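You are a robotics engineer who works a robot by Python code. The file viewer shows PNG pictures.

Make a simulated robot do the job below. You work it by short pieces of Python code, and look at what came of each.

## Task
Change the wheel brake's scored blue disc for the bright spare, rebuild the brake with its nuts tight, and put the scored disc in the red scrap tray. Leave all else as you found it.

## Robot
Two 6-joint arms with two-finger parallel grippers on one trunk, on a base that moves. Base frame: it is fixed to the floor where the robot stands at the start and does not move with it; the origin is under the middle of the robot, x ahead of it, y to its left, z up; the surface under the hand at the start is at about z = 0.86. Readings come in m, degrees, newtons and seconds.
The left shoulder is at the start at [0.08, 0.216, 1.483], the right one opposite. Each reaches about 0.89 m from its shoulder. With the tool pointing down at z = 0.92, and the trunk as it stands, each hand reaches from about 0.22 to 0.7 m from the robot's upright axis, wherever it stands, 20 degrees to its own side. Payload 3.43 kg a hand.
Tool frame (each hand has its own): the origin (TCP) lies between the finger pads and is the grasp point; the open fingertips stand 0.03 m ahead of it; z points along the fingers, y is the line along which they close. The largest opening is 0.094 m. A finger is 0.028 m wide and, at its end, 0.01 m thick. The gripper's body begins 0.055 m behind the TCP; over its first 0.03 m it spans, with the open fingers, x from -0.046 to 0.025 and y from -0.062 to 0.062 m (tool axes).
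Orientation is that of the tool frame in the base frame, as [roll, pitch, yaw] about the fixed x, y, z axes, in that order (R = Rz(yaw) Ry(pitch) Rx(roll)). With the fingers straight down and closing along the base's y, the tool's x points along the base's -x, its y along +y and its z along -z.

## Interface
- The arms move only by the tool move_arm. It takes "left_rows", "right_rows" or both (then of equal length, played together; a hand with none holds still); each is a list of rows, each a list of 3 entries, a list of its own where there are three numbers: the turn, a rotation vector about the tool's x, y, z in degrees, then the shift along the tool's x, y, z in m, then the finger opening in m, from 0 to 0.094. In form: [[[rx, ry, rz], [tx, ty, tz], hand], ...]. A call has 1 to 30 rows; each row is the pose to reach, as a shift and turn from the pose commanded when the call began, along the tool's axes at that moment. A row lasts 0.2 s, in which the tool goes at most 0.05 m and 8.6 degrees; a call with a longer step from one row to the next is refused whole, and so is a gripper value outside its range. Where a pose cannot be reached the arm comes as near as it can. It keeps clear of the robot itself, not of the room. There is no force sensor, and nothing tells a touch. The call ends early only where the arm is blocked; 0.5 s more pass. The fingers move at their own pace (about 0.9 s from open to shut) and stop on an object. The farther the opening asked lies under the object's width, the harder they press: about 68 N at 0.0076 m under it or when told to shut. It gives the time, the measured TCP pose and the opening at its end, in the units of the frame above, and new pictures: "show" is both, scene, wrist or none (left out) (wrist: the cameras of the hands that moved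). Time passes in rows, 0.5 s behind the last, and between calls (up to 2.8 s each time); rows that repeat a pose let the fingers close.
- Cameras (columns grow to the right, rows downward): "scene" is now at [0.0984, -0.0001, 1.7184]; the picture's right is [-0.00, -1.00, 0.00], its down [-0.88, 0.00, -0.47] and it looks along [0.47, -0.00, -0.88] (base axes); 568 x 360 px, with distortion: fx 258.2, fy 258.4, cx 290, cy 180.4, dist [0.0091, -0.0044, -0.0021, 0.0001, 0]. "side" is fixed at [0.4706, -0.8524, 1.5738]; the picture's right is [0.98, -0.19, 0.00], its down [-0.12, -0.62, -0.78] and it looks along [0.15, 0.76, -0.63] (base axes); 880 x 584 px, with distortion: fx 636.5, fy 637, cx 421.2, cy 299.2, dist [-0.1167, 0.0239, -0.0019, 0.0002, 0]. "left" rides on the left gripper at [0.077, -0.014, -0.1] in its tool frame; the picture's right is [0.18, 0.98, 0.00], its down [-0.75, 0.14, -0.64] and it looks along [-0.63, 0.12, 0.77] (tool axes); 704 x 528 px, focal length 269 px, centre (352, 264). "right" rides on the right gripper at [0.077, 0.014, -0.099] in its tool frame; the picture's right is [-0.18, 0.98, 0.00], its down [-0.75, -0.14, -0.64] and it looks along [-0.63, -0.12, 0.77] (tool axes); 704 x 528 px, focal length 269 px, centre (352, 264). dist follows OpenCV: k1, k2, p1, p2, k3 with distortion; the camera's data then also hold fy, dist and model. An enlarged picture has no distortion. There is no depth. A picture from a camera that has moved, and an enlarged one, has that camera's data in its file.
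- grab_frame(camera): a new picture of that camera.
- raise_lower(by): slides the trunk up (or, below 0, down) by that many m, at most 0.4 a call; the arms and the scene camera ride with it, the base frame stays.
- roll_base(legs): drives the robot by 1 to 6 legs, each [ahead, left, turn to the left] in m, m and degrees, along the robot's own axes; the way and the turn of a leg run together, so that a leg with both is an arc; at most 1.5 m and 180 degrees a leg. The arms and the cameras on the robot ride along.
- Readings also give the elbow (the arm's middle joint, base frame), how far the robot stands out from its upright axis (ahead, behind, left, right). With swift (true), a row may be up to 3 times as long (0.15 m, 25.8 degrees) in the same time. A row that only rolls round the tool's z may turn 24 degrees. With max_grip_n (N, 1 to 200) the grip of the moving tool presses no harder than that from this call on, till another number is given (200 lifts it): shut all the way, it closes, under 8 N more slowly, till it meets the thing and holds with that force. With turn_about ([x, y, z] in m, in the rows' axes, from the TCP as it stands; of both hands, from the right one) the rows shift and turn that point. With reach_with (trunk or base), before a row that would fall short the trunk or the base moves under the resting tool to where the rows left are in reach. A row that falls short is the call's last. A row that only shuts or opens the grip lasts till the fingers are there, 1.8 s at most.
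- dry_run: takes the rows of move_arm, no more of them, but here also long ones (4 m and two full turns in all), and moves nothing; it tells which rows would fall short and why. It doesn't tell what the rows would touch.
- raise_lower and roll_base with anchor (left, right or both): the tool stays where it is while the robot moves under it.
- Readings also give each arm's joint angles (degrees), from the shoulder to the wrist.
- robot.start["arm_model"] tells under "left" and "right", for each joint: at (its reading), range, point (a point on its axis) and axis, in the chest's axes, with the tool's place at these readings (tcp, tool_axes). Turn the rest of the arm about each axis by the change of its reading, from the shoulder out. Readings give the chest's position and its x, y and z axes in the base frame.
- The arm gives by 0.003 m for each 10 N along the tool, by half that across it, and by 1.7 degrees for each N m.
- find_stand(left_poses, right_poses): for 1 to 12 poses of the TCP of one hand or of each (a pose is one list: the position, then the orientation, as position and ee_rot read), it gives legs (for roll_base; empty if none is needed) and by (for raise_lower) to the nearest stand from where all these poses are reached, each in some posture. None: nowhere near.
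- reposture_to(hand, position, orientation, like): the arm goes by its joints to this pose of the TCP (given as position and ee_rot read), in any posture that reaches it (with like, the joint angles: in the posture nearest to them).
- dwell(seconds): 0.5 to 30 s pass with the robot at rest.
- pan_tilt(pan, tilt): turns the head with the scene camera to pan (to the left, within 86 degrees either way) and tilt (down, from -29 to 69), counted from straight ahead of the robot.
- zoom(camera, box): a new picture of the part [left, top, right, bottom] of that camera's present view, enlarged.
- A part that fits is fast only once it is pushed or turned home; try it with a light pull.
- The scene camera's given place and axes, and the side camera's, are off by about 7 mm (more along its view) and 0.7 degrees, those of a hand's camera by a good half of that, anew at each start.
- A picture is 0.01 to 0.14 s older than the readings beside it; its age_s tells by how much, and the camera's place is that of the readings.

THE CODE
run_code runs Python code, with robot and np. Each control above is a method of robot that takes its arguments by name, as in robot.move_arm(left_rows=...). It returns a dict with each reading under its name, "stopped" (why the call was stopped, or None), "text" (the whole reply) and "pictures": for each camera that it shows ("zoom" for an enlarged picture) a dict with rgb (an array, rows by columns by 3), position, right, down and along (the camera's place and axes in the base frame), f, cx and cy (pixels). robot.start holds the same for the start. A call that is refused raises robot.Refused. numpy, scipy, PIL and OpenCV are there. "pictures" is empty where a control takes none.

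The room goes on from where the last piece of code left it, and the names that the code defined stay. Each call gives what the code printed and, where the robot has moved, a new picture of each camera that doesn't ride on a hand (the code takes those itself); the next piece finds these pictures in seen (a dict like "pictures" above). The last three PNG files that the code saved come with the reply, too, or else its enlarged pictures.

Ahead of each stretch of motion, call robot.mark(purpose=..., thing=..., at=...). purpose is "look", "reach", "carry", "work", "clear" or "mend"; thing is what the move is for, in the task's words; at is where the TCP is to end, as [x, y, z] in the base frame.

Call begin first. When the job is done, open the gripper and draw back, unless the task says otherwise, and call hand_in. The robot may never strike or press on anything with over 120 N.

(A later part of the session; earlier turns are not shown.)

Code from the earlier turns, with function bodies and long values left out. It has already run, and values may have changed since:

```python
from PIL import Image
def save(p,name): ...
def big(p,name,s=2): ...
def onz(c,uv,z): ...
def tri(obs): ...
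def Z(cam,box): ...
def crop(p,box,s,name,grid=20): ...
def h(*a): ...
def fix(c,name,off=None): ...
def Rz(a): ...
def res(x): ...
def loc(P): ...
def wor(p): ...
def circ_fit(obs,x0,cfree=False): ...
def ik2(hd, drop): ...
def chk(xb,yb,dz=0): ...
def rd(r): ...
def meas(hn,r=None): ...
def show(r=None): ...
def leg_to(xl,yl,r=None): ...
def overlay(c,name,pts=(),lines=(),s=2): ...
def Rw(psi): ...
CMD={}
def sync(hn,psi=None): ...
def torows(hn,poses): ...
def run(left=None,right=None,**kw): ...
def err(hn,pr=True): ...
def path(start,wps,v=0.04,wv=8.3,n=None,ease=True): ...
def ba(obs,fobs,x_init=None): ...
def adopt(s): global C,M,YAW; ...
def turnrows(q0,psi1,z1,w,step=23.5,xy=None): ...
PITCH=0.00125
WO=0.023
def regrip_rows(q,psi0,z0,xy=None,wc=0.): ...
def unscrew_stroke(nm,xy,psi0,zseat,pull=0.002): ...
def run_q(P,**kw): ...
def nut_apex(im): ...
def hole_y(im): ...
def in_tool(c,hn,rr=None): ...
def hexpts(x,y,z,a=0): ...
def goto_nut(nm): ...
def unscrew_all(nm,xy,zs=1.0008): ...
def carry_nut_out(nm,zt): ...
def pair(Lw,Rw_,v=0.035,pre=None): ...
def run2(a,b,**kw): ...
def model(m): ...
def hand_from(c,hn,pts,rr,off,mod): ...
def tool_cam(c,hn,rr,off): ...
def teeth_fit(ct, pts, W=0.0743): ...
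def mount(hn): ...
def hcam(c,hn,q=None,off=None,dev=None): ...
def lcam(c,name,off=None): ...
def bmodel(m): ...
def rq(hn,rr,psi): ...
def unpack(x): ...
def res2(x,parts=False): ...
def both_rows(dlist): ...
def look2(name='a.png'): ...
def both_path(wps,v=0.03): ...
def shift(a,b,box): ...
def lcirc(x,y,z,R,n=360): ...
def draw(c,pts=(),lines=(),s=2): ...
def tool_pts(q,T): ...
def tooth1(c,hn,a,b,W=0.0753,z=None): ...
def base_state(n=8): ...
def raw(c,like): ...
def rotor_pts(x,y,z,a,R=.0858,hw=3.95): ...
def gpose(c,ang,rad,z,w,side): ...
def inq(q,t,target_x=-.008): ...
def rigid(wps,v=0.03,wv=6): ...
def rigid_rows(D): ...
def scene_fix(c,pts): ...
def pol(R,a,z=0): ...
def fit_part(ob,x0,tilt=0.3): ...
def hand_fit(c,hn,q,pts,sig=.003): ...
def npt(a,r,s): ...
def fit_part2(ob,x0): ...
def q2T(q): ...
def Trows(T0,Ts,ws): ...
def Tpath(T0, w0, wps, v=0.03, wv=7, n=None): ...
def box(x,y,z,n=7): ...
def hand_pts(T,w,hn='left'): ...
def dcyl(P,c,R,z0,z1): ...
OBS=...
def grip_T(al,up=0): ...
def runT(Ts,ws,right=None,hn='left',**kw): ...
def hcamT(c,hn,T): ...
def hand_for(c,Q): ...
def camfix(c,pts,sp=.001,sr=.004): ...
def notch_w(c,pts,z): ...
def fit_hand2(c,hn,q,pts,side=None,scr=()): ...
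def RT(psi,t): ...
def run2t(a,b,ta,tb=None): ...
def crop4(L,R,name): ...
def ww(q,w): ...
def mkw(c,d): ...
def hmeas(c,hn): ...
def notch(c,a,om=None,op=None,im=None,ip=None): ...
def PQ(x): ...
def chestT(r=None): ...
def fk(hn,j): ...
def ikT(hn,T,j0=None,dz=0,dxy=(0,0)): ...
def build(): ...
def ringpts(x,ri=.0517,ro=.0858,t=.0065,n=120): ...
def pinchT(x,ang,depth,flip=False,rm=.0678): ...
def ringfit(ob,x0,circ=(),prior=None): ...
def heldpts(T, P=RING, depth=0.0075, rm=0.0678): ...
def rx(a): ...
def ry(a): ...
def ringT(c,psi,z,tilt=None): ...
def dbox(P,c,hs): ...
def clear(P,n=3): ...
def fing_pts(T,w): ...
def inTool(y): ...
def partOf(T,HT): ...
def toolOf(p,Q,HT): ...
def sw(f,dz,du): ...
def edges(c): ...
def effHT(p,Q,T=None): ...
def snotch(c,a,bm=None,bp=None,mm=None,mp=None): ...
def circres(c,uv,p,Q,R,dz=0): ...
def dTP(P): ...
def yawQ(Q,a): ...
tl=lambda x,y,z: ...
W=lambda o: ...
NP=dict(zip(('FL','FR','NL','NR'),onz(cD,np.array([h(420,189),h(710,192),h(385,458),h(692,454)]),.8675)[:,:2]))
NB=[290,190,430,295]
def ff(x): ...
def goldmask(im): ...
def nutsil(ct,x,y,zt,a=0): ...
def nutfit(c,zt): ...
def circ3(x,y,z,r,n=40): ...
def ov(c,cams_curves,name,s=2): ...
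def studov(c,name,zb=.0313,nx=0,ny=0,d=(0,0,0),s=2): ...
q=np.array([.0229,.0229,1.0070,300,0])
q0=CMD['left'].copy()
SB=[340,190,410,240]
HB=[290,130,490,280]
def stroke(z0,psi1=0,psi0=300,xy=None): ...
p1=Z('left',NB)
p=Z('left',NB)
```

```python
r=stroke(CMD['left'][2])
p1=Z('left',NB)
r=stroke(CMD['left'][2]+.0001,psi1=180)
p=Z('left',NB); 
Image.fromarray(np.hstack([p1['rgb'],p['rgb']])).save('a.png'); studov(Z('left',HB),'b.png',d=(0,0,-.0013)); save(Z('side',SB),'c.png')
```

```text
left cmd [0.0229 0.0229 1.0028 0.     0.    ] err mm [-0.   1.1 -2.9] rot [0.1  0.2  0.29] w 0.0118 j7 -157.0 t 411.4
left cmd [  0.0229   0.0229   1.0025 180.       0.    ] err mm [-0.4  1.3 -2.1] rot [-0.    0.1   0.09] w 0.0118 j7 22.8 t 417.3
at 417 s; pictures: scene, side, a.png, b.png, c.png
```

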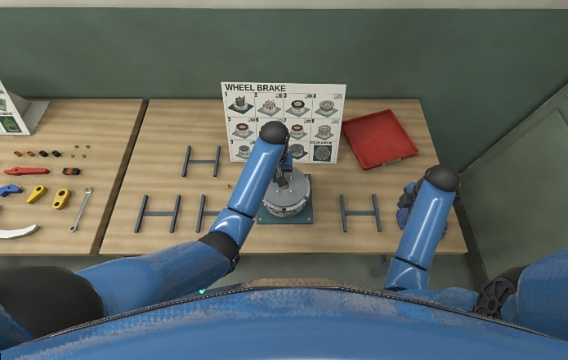

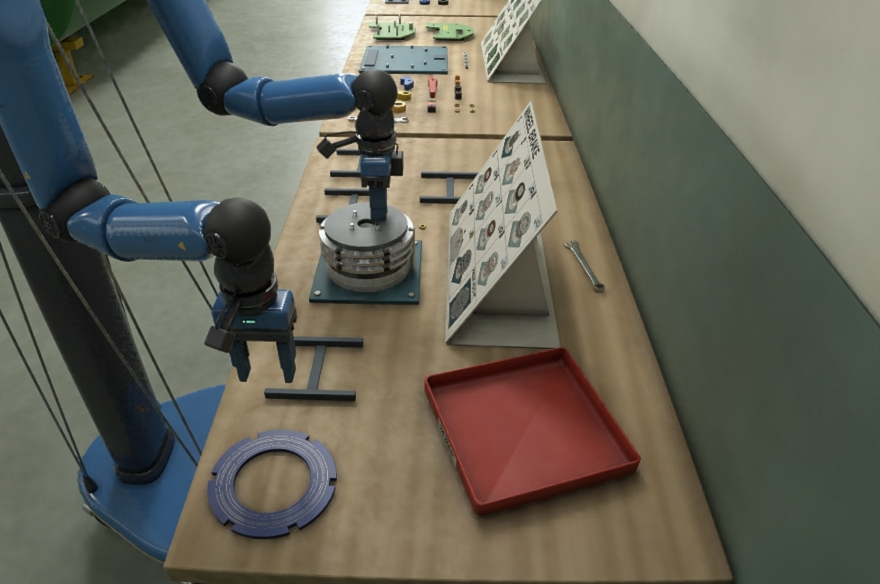

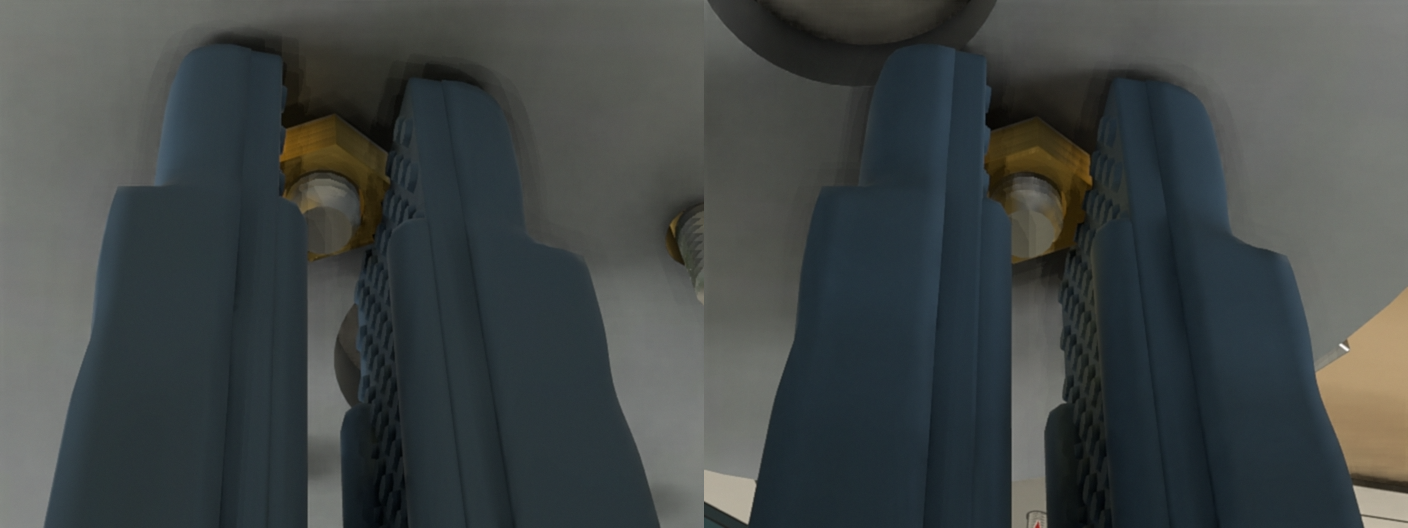

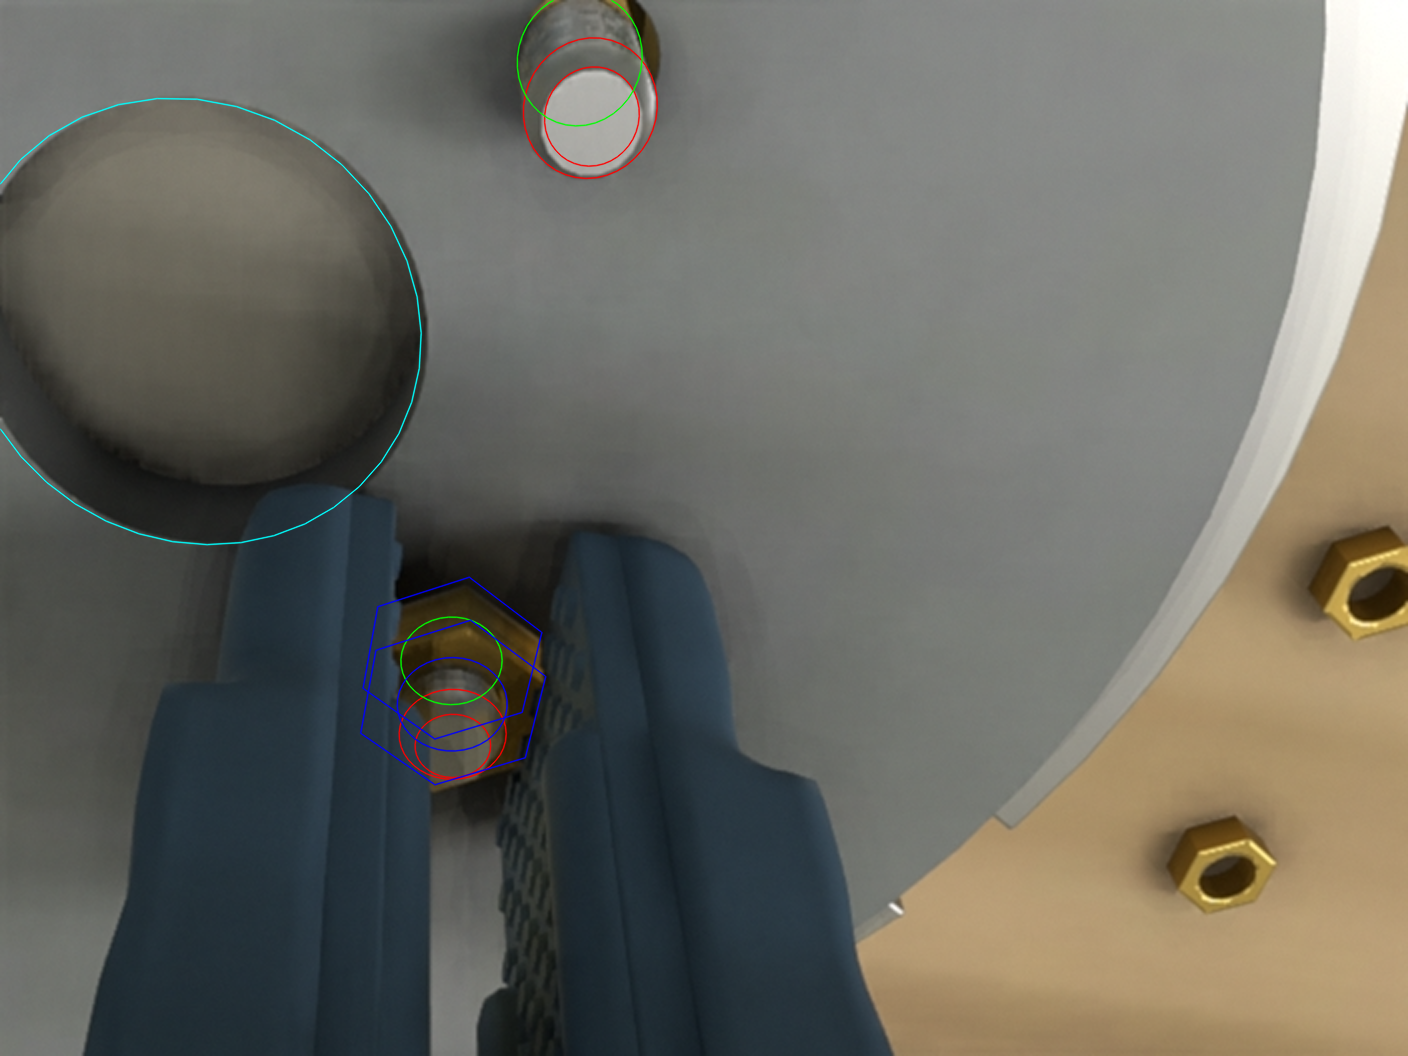

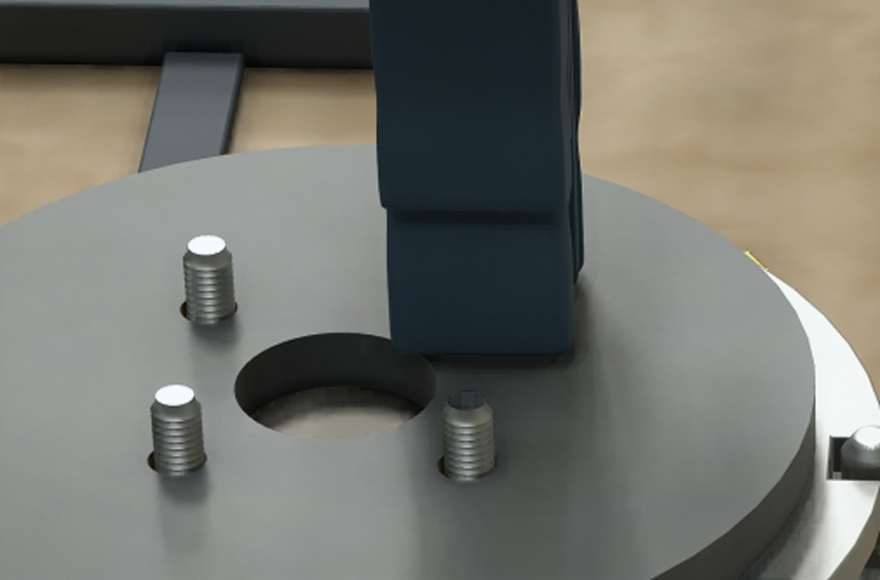

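```python
def nudge(dpsi,pr=True):
    q0=CMD['left'].copy(); r=run_q(turnrows(q0,q0[3]-dpsi,q0[2]-PITCH*dpsi/360,0)); e,rv=err('left',pr); return r['left_grip_width'],rv[2]
pics=[]
for d in [60,40,20]:
    w,lag=nudge(d); pics.append(Z('left',NB)['rgb'][60:300,220:460])
    if w>.0123 or lag>.8: break
Image.fromarray(np.hstack(pics)).resize((480*len(pics),480)).save('a.png')
```

```text
left cmd [  0.0229   0.0229   1.0022 120.       0.    ] err mm [ 0.9  1.8 -2.5] rot [-0.01  0.22  0.29] w 0.0118 j7 -37.2 t 418.5
left cmd [ 0.0229  0.0229  1.0021 80.      0.    ] err mm [ 1.3  1.7 -2.4] rot [0.07 0.39 0.19] w 0.0118 j7 -77.1 t 419.2
left cmd [ 0.0229  0.0229  1.002  60.      0.    ] err mm [ 0.7  0.5 -1. ] rot [0.2  0.35 0.29] w 0.0118 j7 -97.0 t 419.8
at 420 s; pictures: scene, side, a.png
```

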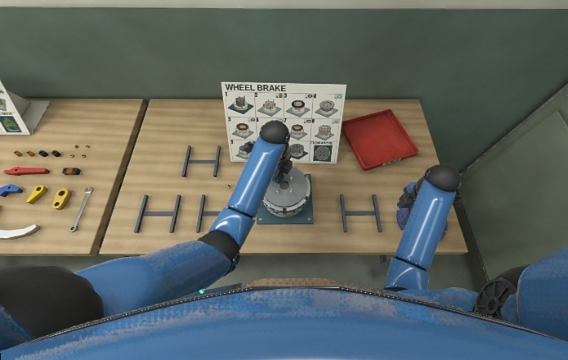

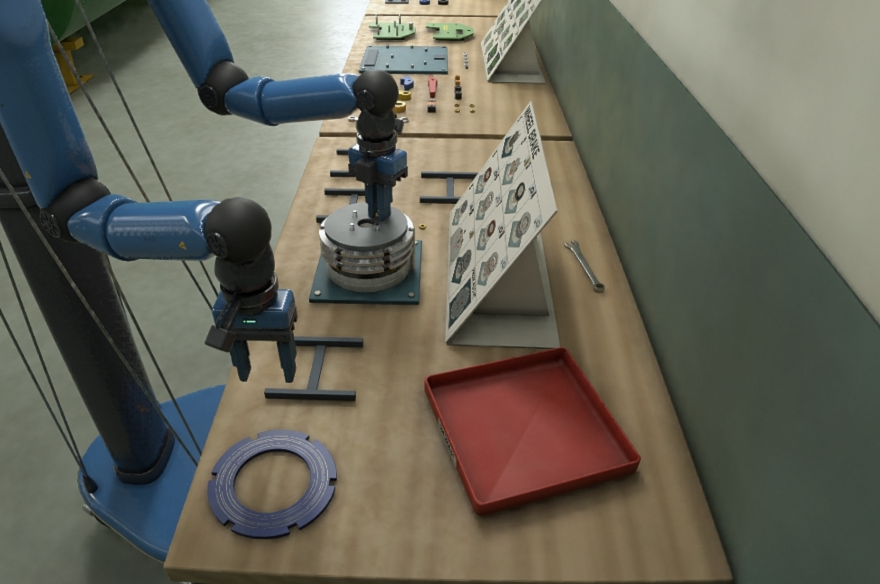

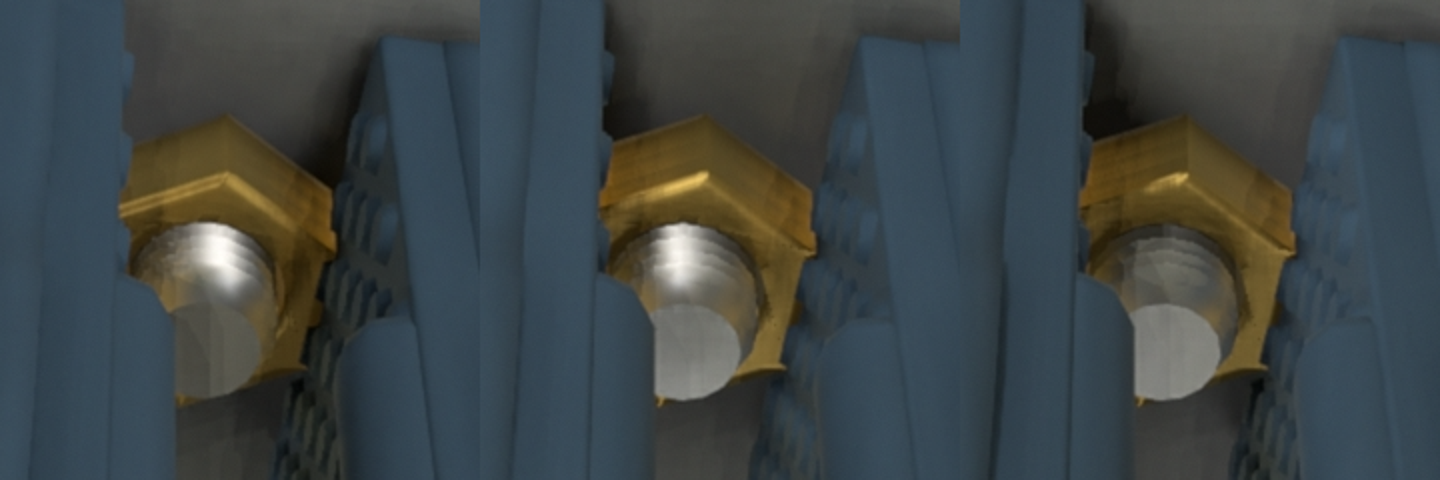

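```python
pics=[]
for d in [20,20,20]:
    w,lag=nudge(d); pics.append(Z('left',NB)['rgb'][60:300,220:460])
    if w>.0123 or lag>.8: break
Image.fromarray(np.hstack(pics)).resize((480*len(pics),480)).save('a.png'); save(Z('side',SB),'c.png')
```

```text
left cmd [ 0.0229  0.0229  1.002  40.      0.    ] err mm [ 0.8  0.4 -1. ] rot [-0.04  0.36  0.29] w 0.0118 j7 -117.1 t 420.4
left cmd [ 0.0229  0.0229  1.0019 20.      0.    ] err mm [ 1.   0.2 -0.9] rot [0.08 0.35 0.29] w 0.0118 j7 -137.0 t 421.1
left cmd [0.0229 0.0229 1.0018 0.     0.    ] err mm [ 0.9  0.  -0.8] rot [0.2  0.   0.99] w 0.0119 j7 -156.4 t 421.7
at 422 s; pictures: scene, side, a.png, c.png
```

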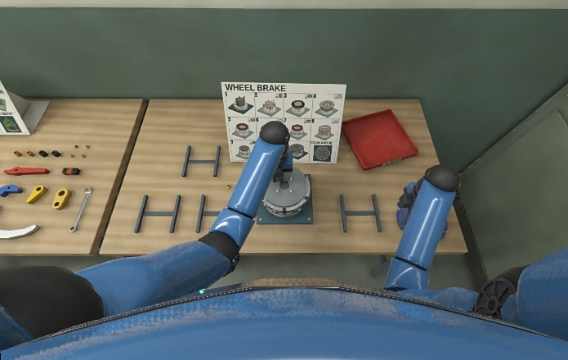

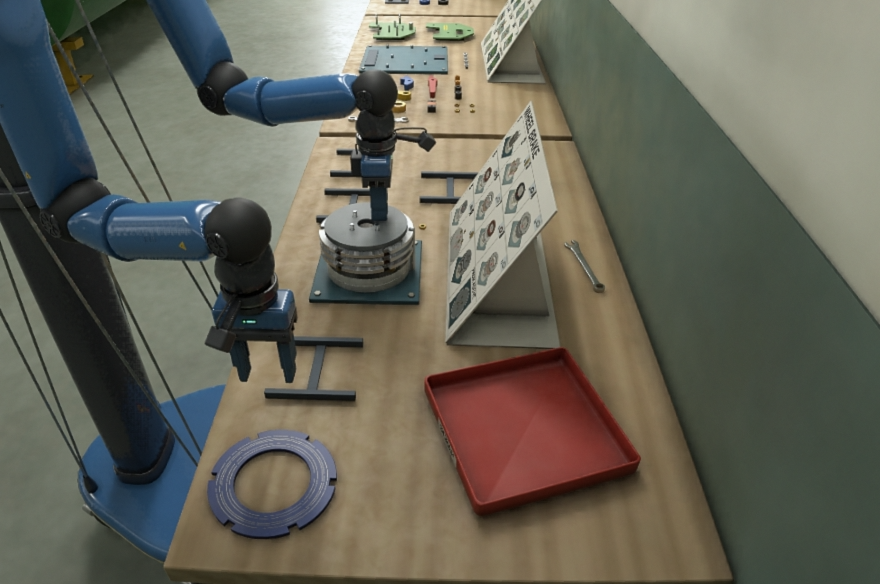

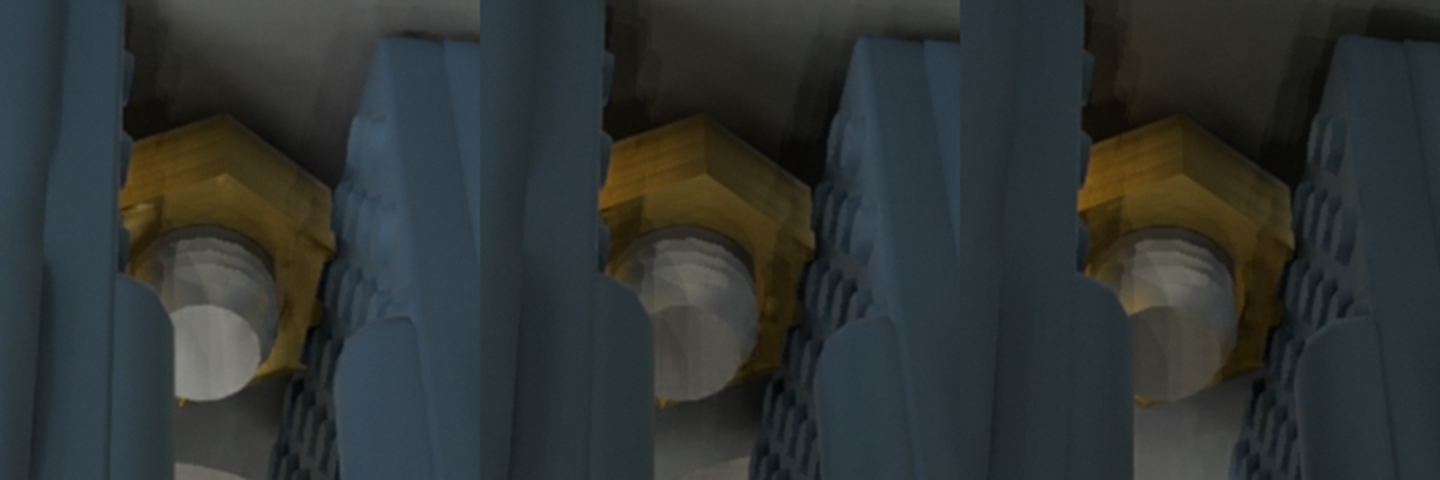

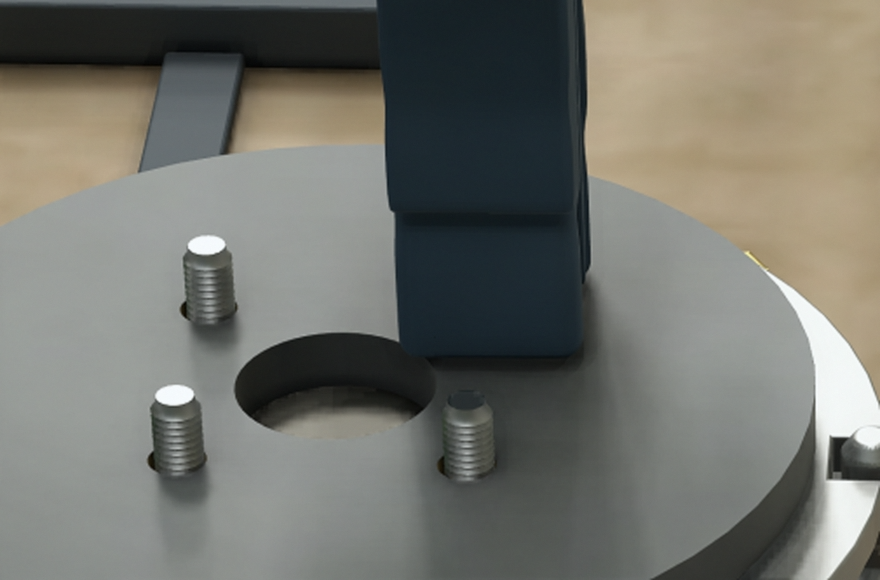

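```python
pics=[Z('left',NB)['rgb'][60:300,220:460]]
w,lag=nudge(8); pics.append(Z('left',NB)['rgb'][60:300,220:460])
Image.fromarray(np.hstack(pics)).resize((720*len(pics),720),Image.LANCZOS).save('a.png')
```

```text
left cmd [ 0.0229  0.0229  1.0018 -8.      0.    ] err mm [ 2.   0.7 -0.8] rot [ 0.3  -0.04  0.99] w 0.0119 j7 -164.2 t 422.3
at 422 s; pictures: scene, side, a.png
```

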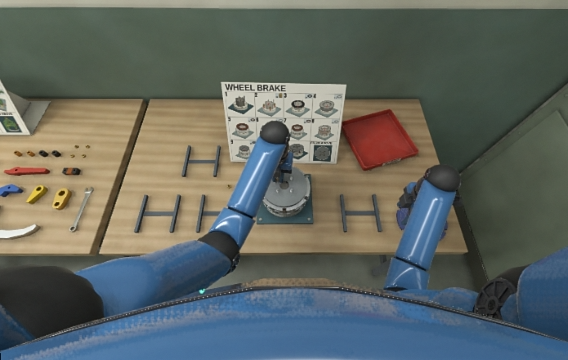

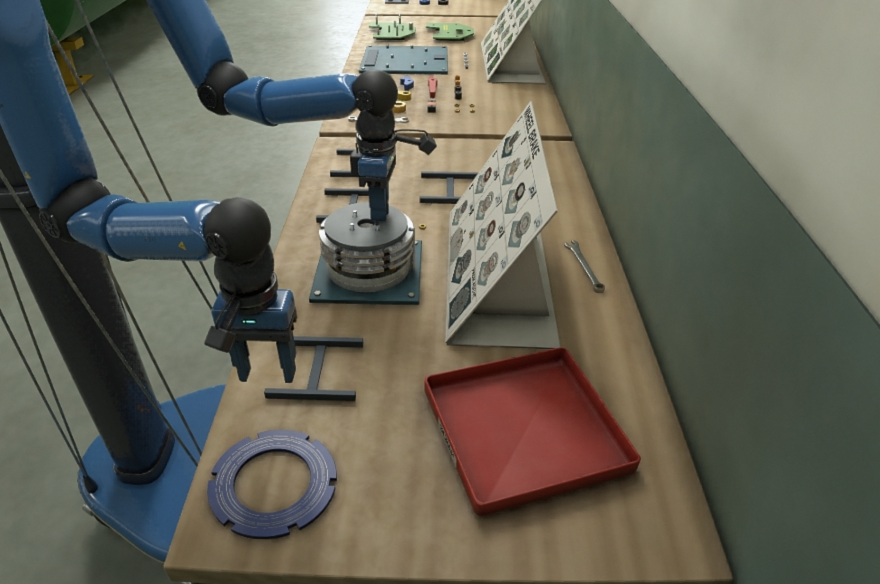

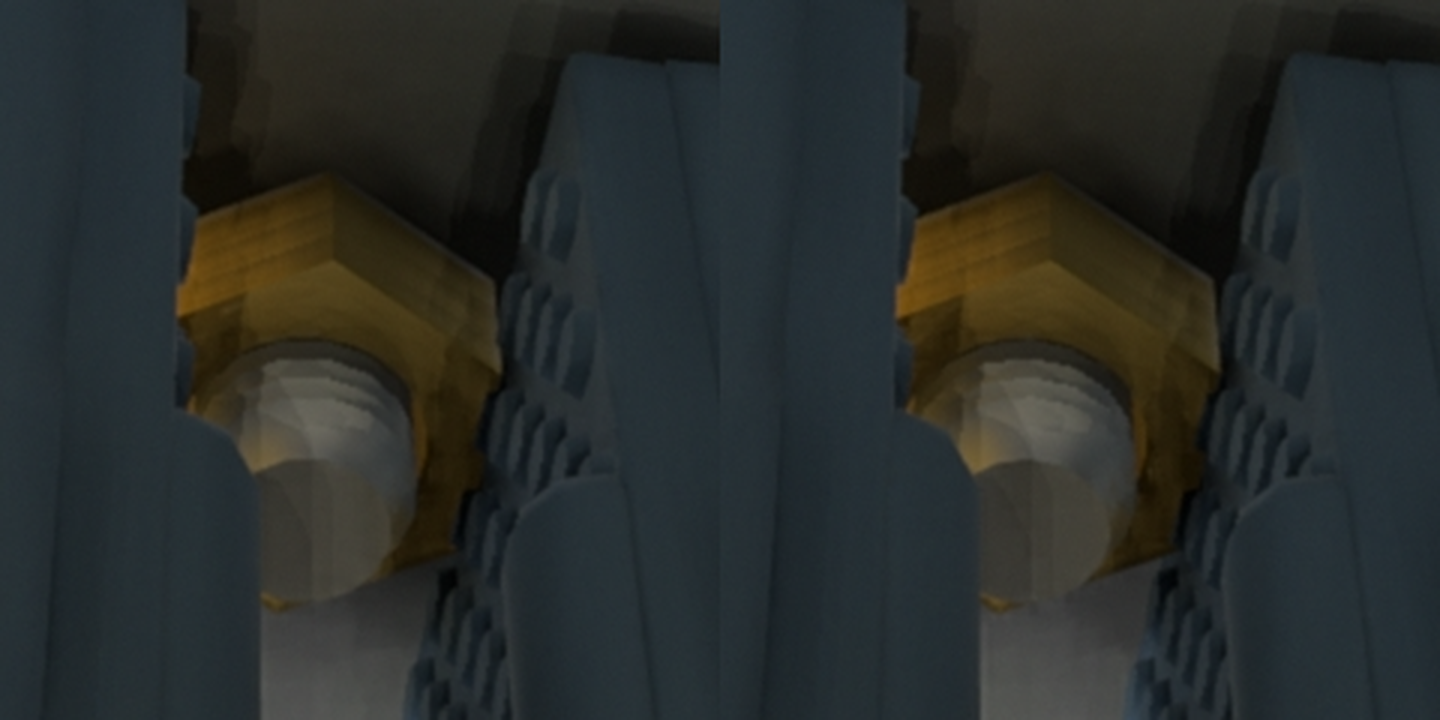

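```python
P=regrip_rows(CMD['left'],114,1.0020); P+=turnrows(P[-1],96,1.0020,0)
r=run_q(P); err('left')
pics=[Z('left',NB)['rgb'][60:300,220:460]]
Image.fromarray(np.hstack(pics)).resize((720*len(pics),720),Image.LANCZOS).save('a.png')
```

```text
left cmd [ 0.0229  0.0229  1.002  96.      0.    ] err mm [-0.4  0.3 -1.9] rot [-0.22  0.18  1.09] w 0.012 j7 -60.3 t 425.7
at 426 s; pictures: scene, side, a.png
```

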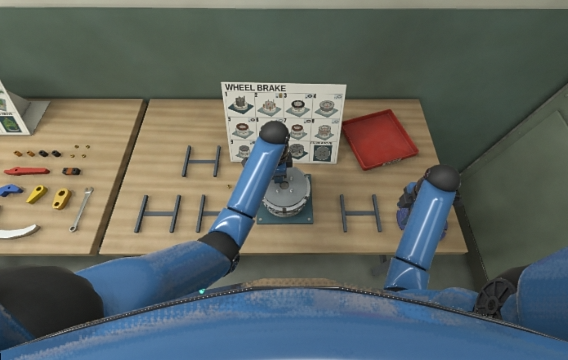

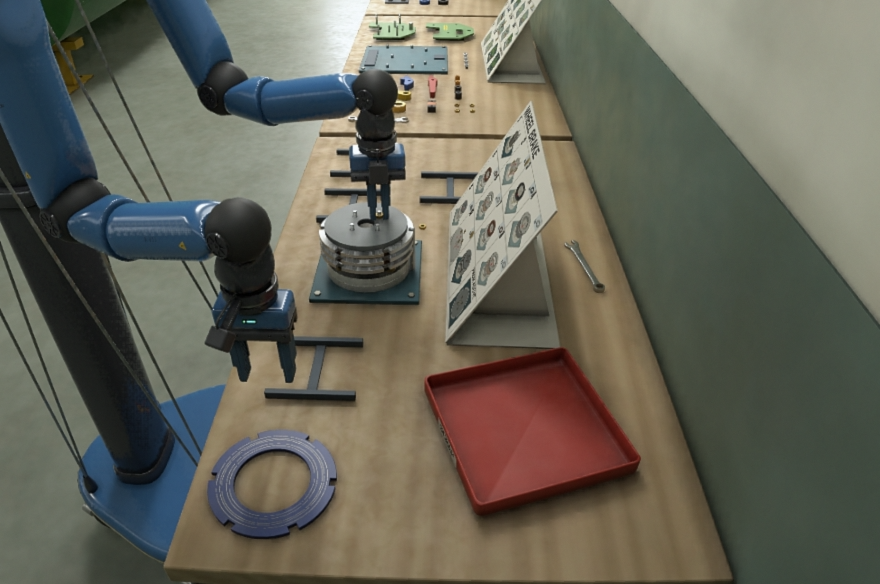

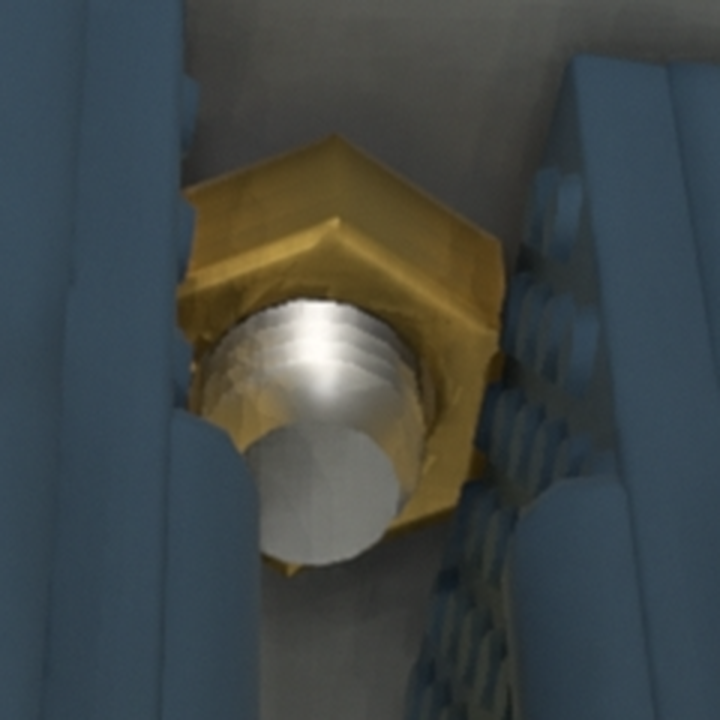

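```python
studov(Z('left',HB),'b.png',d=(0,0,-.0013)); save(Z('side',[355,195,400,228]),'c.png'); show()
```

```text
left loc [0.0225 0.0232 1.0001] psi 97.09 zaxis [-0.003  -0.0039 -1.    ] w 0.012 j [-22.5, 18.1, 0.0, 85.3, 0.2, -103.5, -60.3]
right loc [-0.1001 -0.3813  0.9887] psi 269.89 zaxis [ 0.0017 -0.0035 -1.    ] w 0.0527 j [26.1, -1.6, 0.0, 108.2, -0.1, -106.4, -116.1]
t 425.7 base [0.0878, 0.2308, -12.8] chest [0.0876, 0.2265, 1.5006]
at 426 s; pictures: b.png, c.png
```

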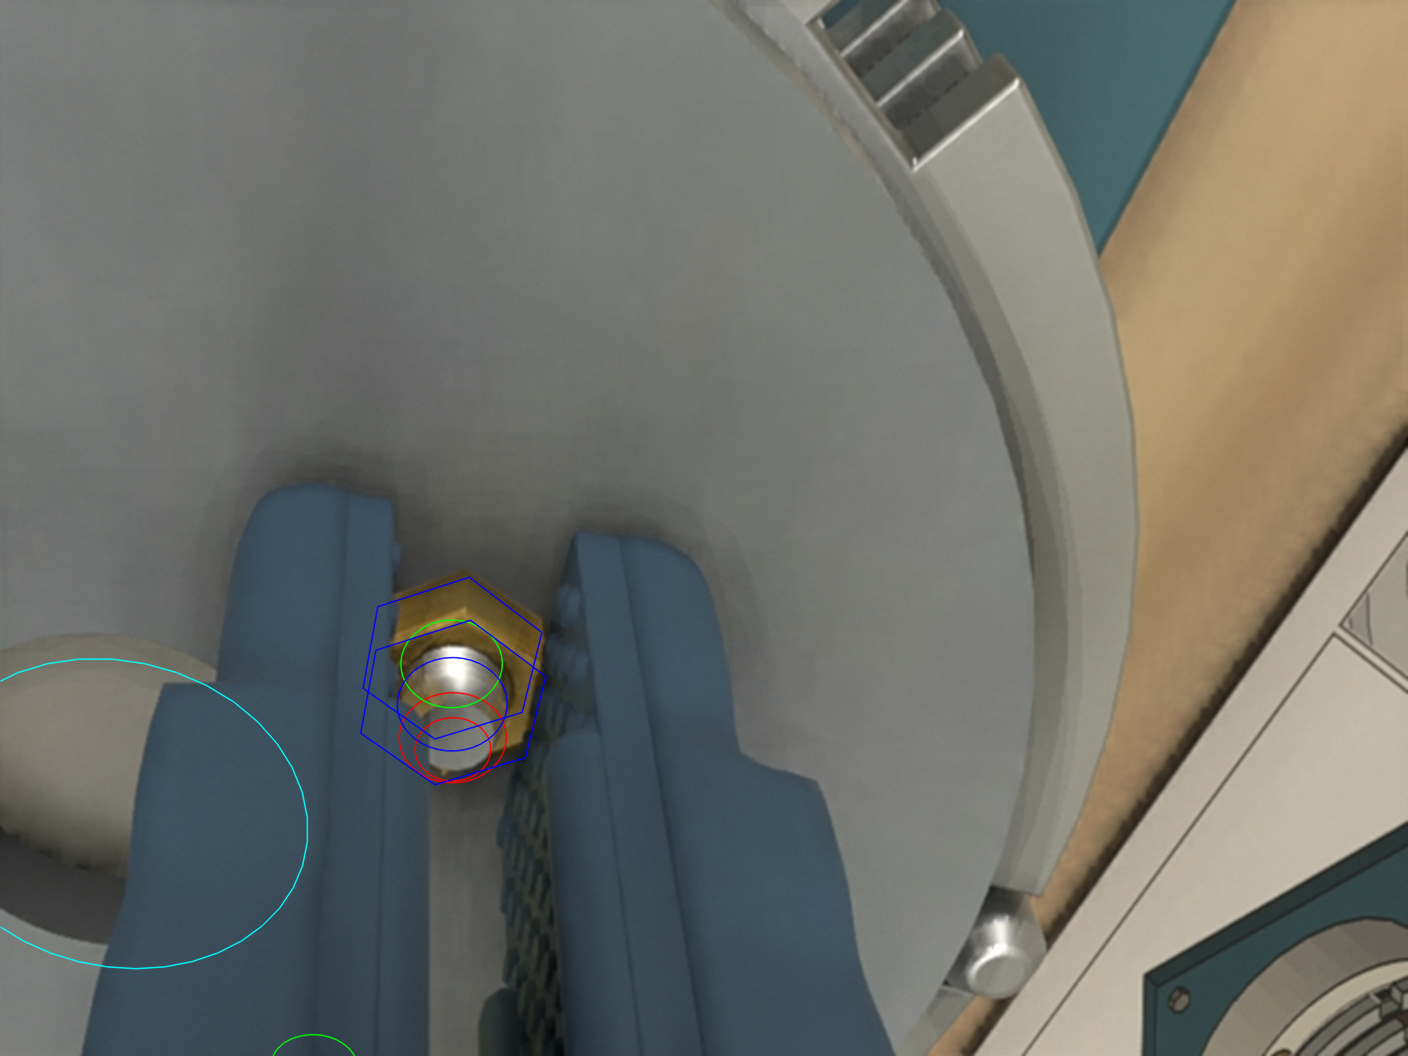

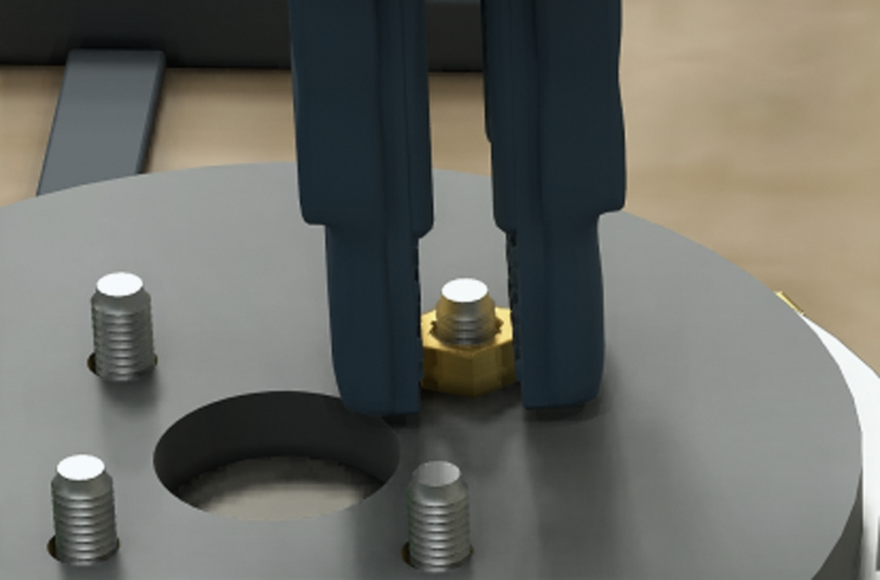

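```python
pics=[]
for d in [18,18,18]:
    w,lag=nudge(d); pics.append(Z('left',NB)['rgb'][60:300,220:460])
    if w>.0125 or lag>1.6: break
Image.fromarray(np.hstack(pics)).resize((480*len(pics),480)).save('a.png')
```

```text
left cmd [ 0.0229  0.0229  1.0019 78.      0.    ] err mm [-0.4  0.1 -1.8] rot [0.02 0.1  0.99] w 0.0128 j7 -78.2 t 426.5
at 426 s; pictures: scene, side, a.png
```

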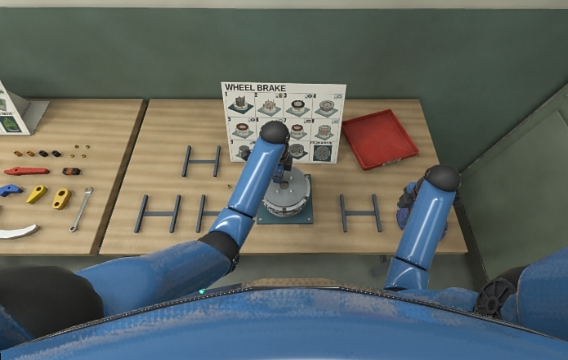

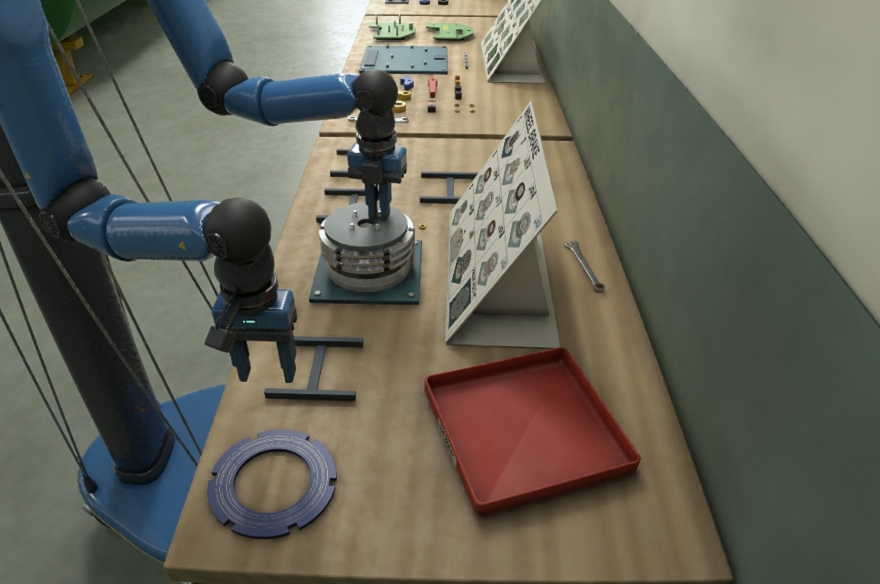

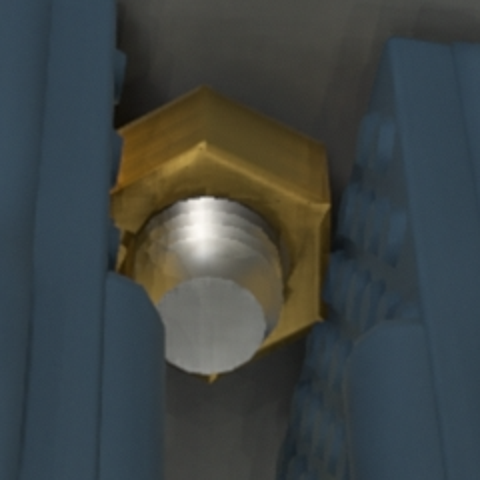

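```python
OBS.pop('nFL',None)
def chk(P):
    out=[]
    for q in P:
        d=clear(hand_pts(q2T(q),max(q[4],.012)),1)[0]; out.append(d)
    return out
def to_nut(k,go=True):
    c=CMD['left'].copy(); n=NP[k]; o=ww(c,WO)
    tgt=np.r_[n,.903,180,WO]
    a=c[:2]; f=lambda t:a+(n-a)*t; g=lambda t:c[3]+(180-c[3])*t
    P=[o]+path(o,[np.r_[f(.02),1.0195,g(.06),WO],np.r_[f(.8),1.018,g(.8),WO],np.r_[f(1.0)+[0,.002],.965,180,WO],tgt],v=.04)
    print(len(P),chk(P))
    if go:
        robot.mark(purpose='clear',thing='tightened nut',at=wor(P[2][:3]).ravel().tolist())
        robot.mark(purpose='reach',thing='nut for the '+{'NR':'near-right','FR':'far-right','NL':'near-left'}[k]+' stud',at=wor(np.r_[n,.893]).ravel().tolist())
        r=run_q(P); err('left')
        p=Z('left',NB); save(p,'a.png'); x,A=nutfit(p,.0343); print(x,A); return x
    return P
P=to_nut('NR',False); print(np.array(P).round(4))
```

```text
17 [('TP', 1.9), ('stud0', 8.2), ('stud0', 9.6), ('stud0', 7.7), ('stud0', 8.1), ('stud0', 13.2), ('TP', 19.2), ('TP', 19.1), ('TP', 18.9), ('TP', 23.8), ('TP', 34.0), ('R3', 44.1), ('R3', 48.4), ('R3', 52.7), ('TP', 51.4), ('nNR', 23.3), ('nNR', 5.3)]
[[  0.0229   0.0229   1.0019  78.       0.023 ]
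 [  0.0232   0.0245   1.0158  81.883    0.023 ]
 [  0.0242   0.0295   1.0195  89.6491   0.023 ]
 [  0.0257   0.037    1.0195  97.4151   0.023 ]
 [  0.0275   0.0464   1.0194 105.1812   0.023 ]
 [  0.0297   0.0572   1.0193 112.9472   0.023 ]
 [  0.032    0.0693   1.0192 120.7133   0.023 ]
 [  0.0345   0.082    1.0191 128.4793   0.023 ]
 [  0.0371   0.0951   1.0189 136.2454   0.023 ]
 [  0.0396   0.1081   1.0186 144.0114   0.023 ]
 [  0.042    0.1206   1.0184 151.7775   0.023 ]
 [  0.0442   0.1323   1.018  159.5434   0.023 ]
 [  0.0462   0.1434   1.0103 167.3095   0.023 ]
 [  0.0483   0.1546   0.9928 175.0759   0.023 ]
 [  0.0495   0.1617   0.9591 180.       0.023 ]
 [  0.0495   0.1609   0.9217 180.       0.023 ]
 [  0.0495   0.1597   0.903  180.       0.023 ]]
at 426 s; pictures: none, as the robot has not moved
```

```python
def to_nut(k):
    c=CMD['left'].copy(); n=NP[k]; o=ww(c,WO)
    tgt=np.r_[n,.903,180,WO]
    a=c[:2]; f=lambda t:a+(n-a)*t; g=lambda t:c[3]+(180-c[3])*t
    P=[o]+path(o,[np.r_[f(.02),1.0205,g(.06),WO],np.r_[f(.8),1.018,g(.8),WO],np.r_[f(1.0)+[0,.002],.965,180,WO],tgt],v=.04)
    ck=chk(P); print(len(P),ck); assert min(d for _,d in ck[1:])>4
    robot.mark(purpose='reach',thing='nut for the '+{'NR':'near-right','FR':'far-right','NL':'near-left'}[k]+' stud',at=wor(np.r_[n,.893]).ravel().tolist())
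    r=run_q(P); err('left')
    p=Z('left',NB); save(p,'a.png'); x,A=nutfit(p,.0343); print(x,A); return x
x=to_nut('NR'); save(Z('side',SB),'b.png'); big(robot.grab_frame(camera='left')['pictures']['left'],'c.png')
```

```text
17 [('TP', 1.9), ('stud0', 8.5), ('stud0', 10.4), ('stud0', 8.7), ('stud0', 8.9), ('stud0', 13.7), ('TP', 20.0), ('TP', 19.8), ('TP', 19.5), ('TP', 24.1), ('TP', 34.1), ('R3', 44.1), ('R3', 48.4), ('R3', 52.7), ('TP', 51.4), ('nNR', 23.3), ('nNR', 5.3)]
left cmd [  0.0495   0.1597   0.903  180.       0.023 ] err mm [ 1.3  4.5 -4.8] rot [ 0.2  -0.1   0.19] w 0.0227 j7 5.4 t 430.7
[-0.     -0.0026] 1.1790463980190542
at 431 s; pictures: scene, side, a.png, b.png, c.png
```

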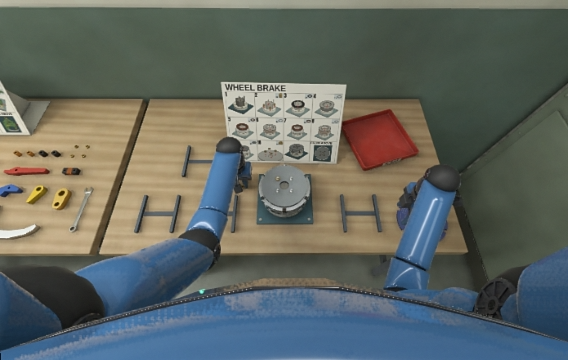

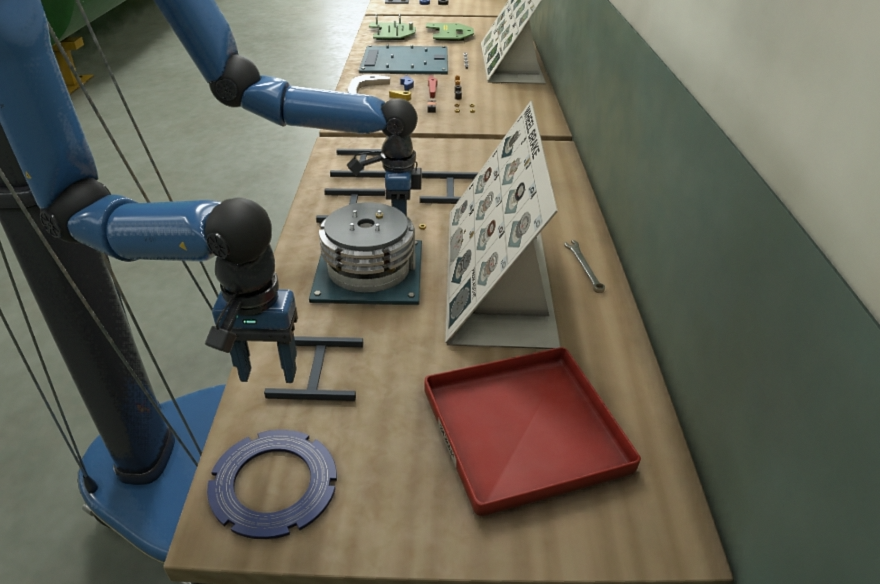

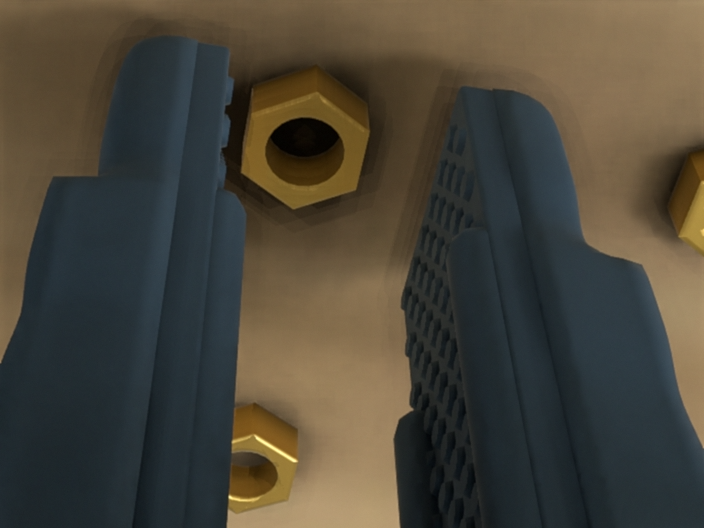

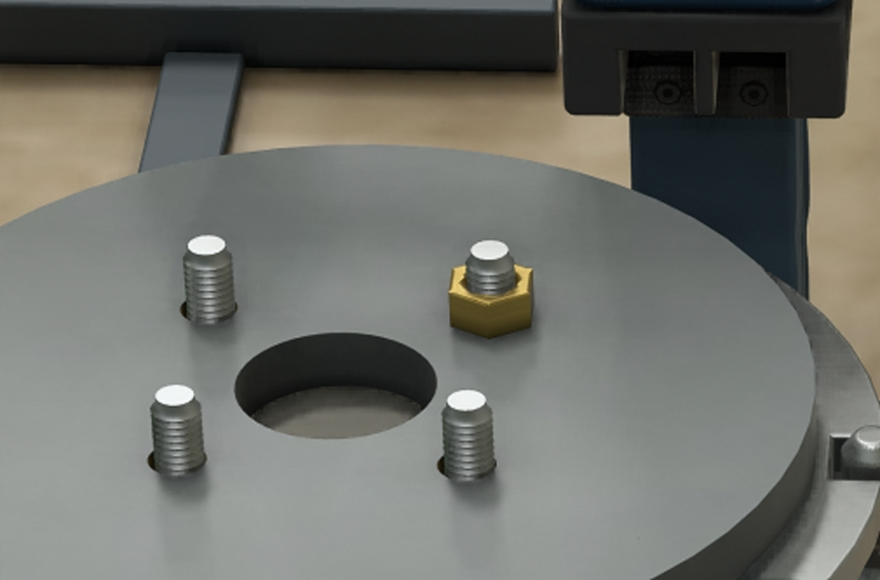

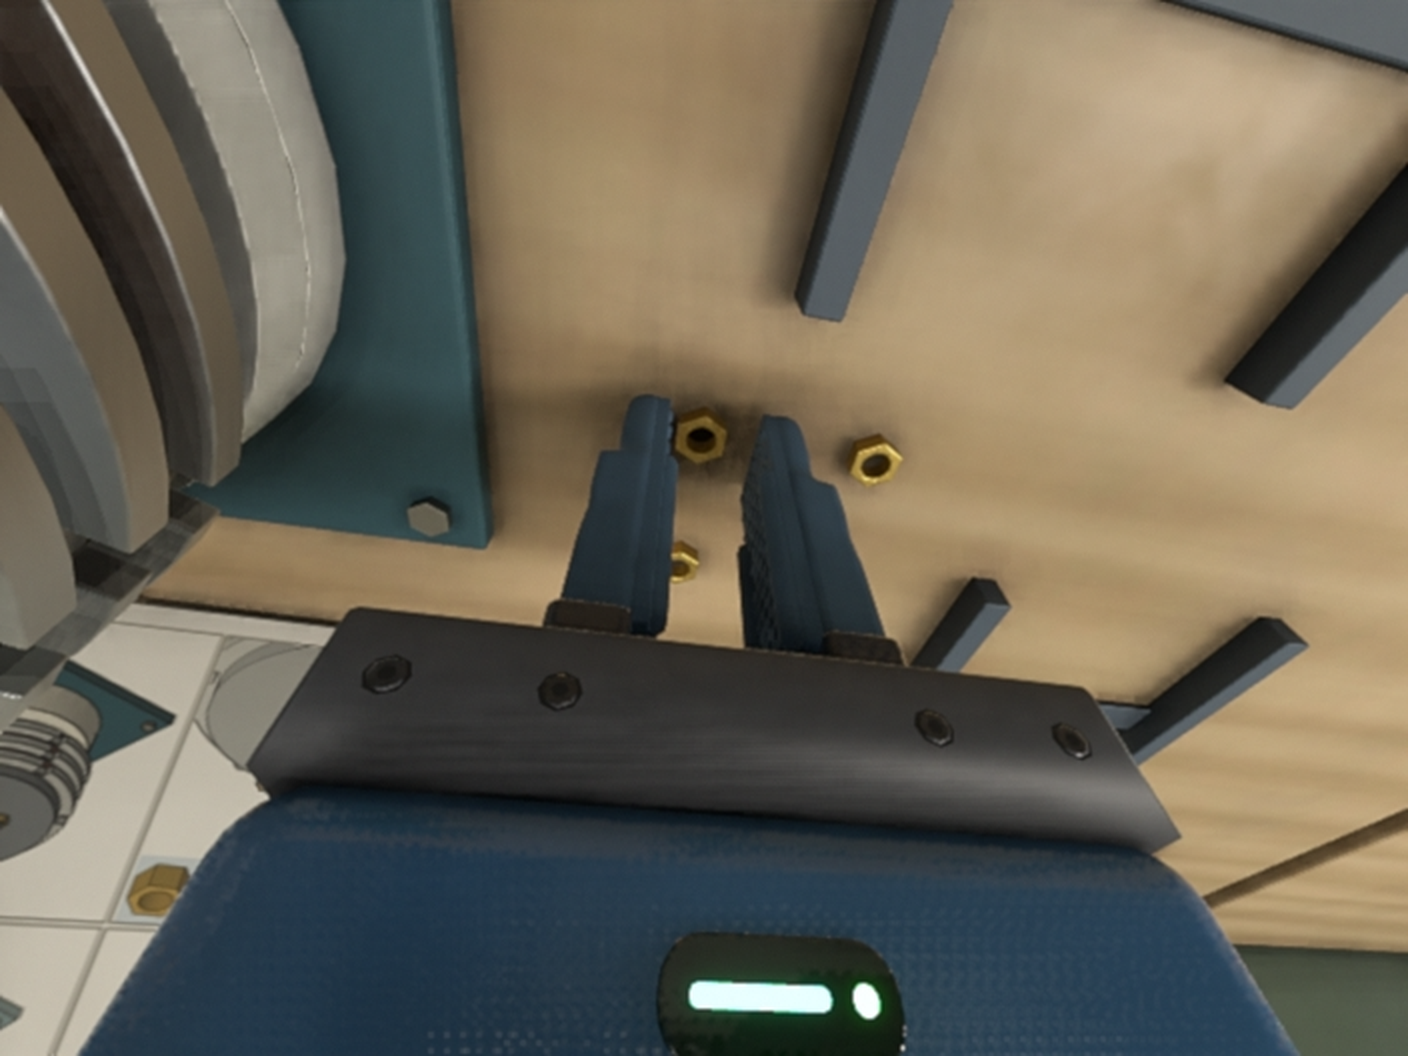

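```python
r=robot.grab_frame(camera='left'); print(r['text'][:600])
if 'left_position' in r: rd(r); err('left')
p=Z('left',NB); save(p,'a.png')
for zt in (.031,.032,.033,.0343): print(zt,nutfit(p,zt))
print(nut_apex(p['rgb']))
```

```text
taken
0.031 (array([ 0.0018, -0.0029]), 1.1266310869667757)
0.032 (array([ 0.0012, -0.0028]), 1.143670687135835)
0.033 (array([ 0.0007, -0.0028]), 1.1608382252679856)
0.0343 (array([-0.0001, -0.0026]), 1.1833475228247559)
0.0
at 431 s; pictures: a.png
```

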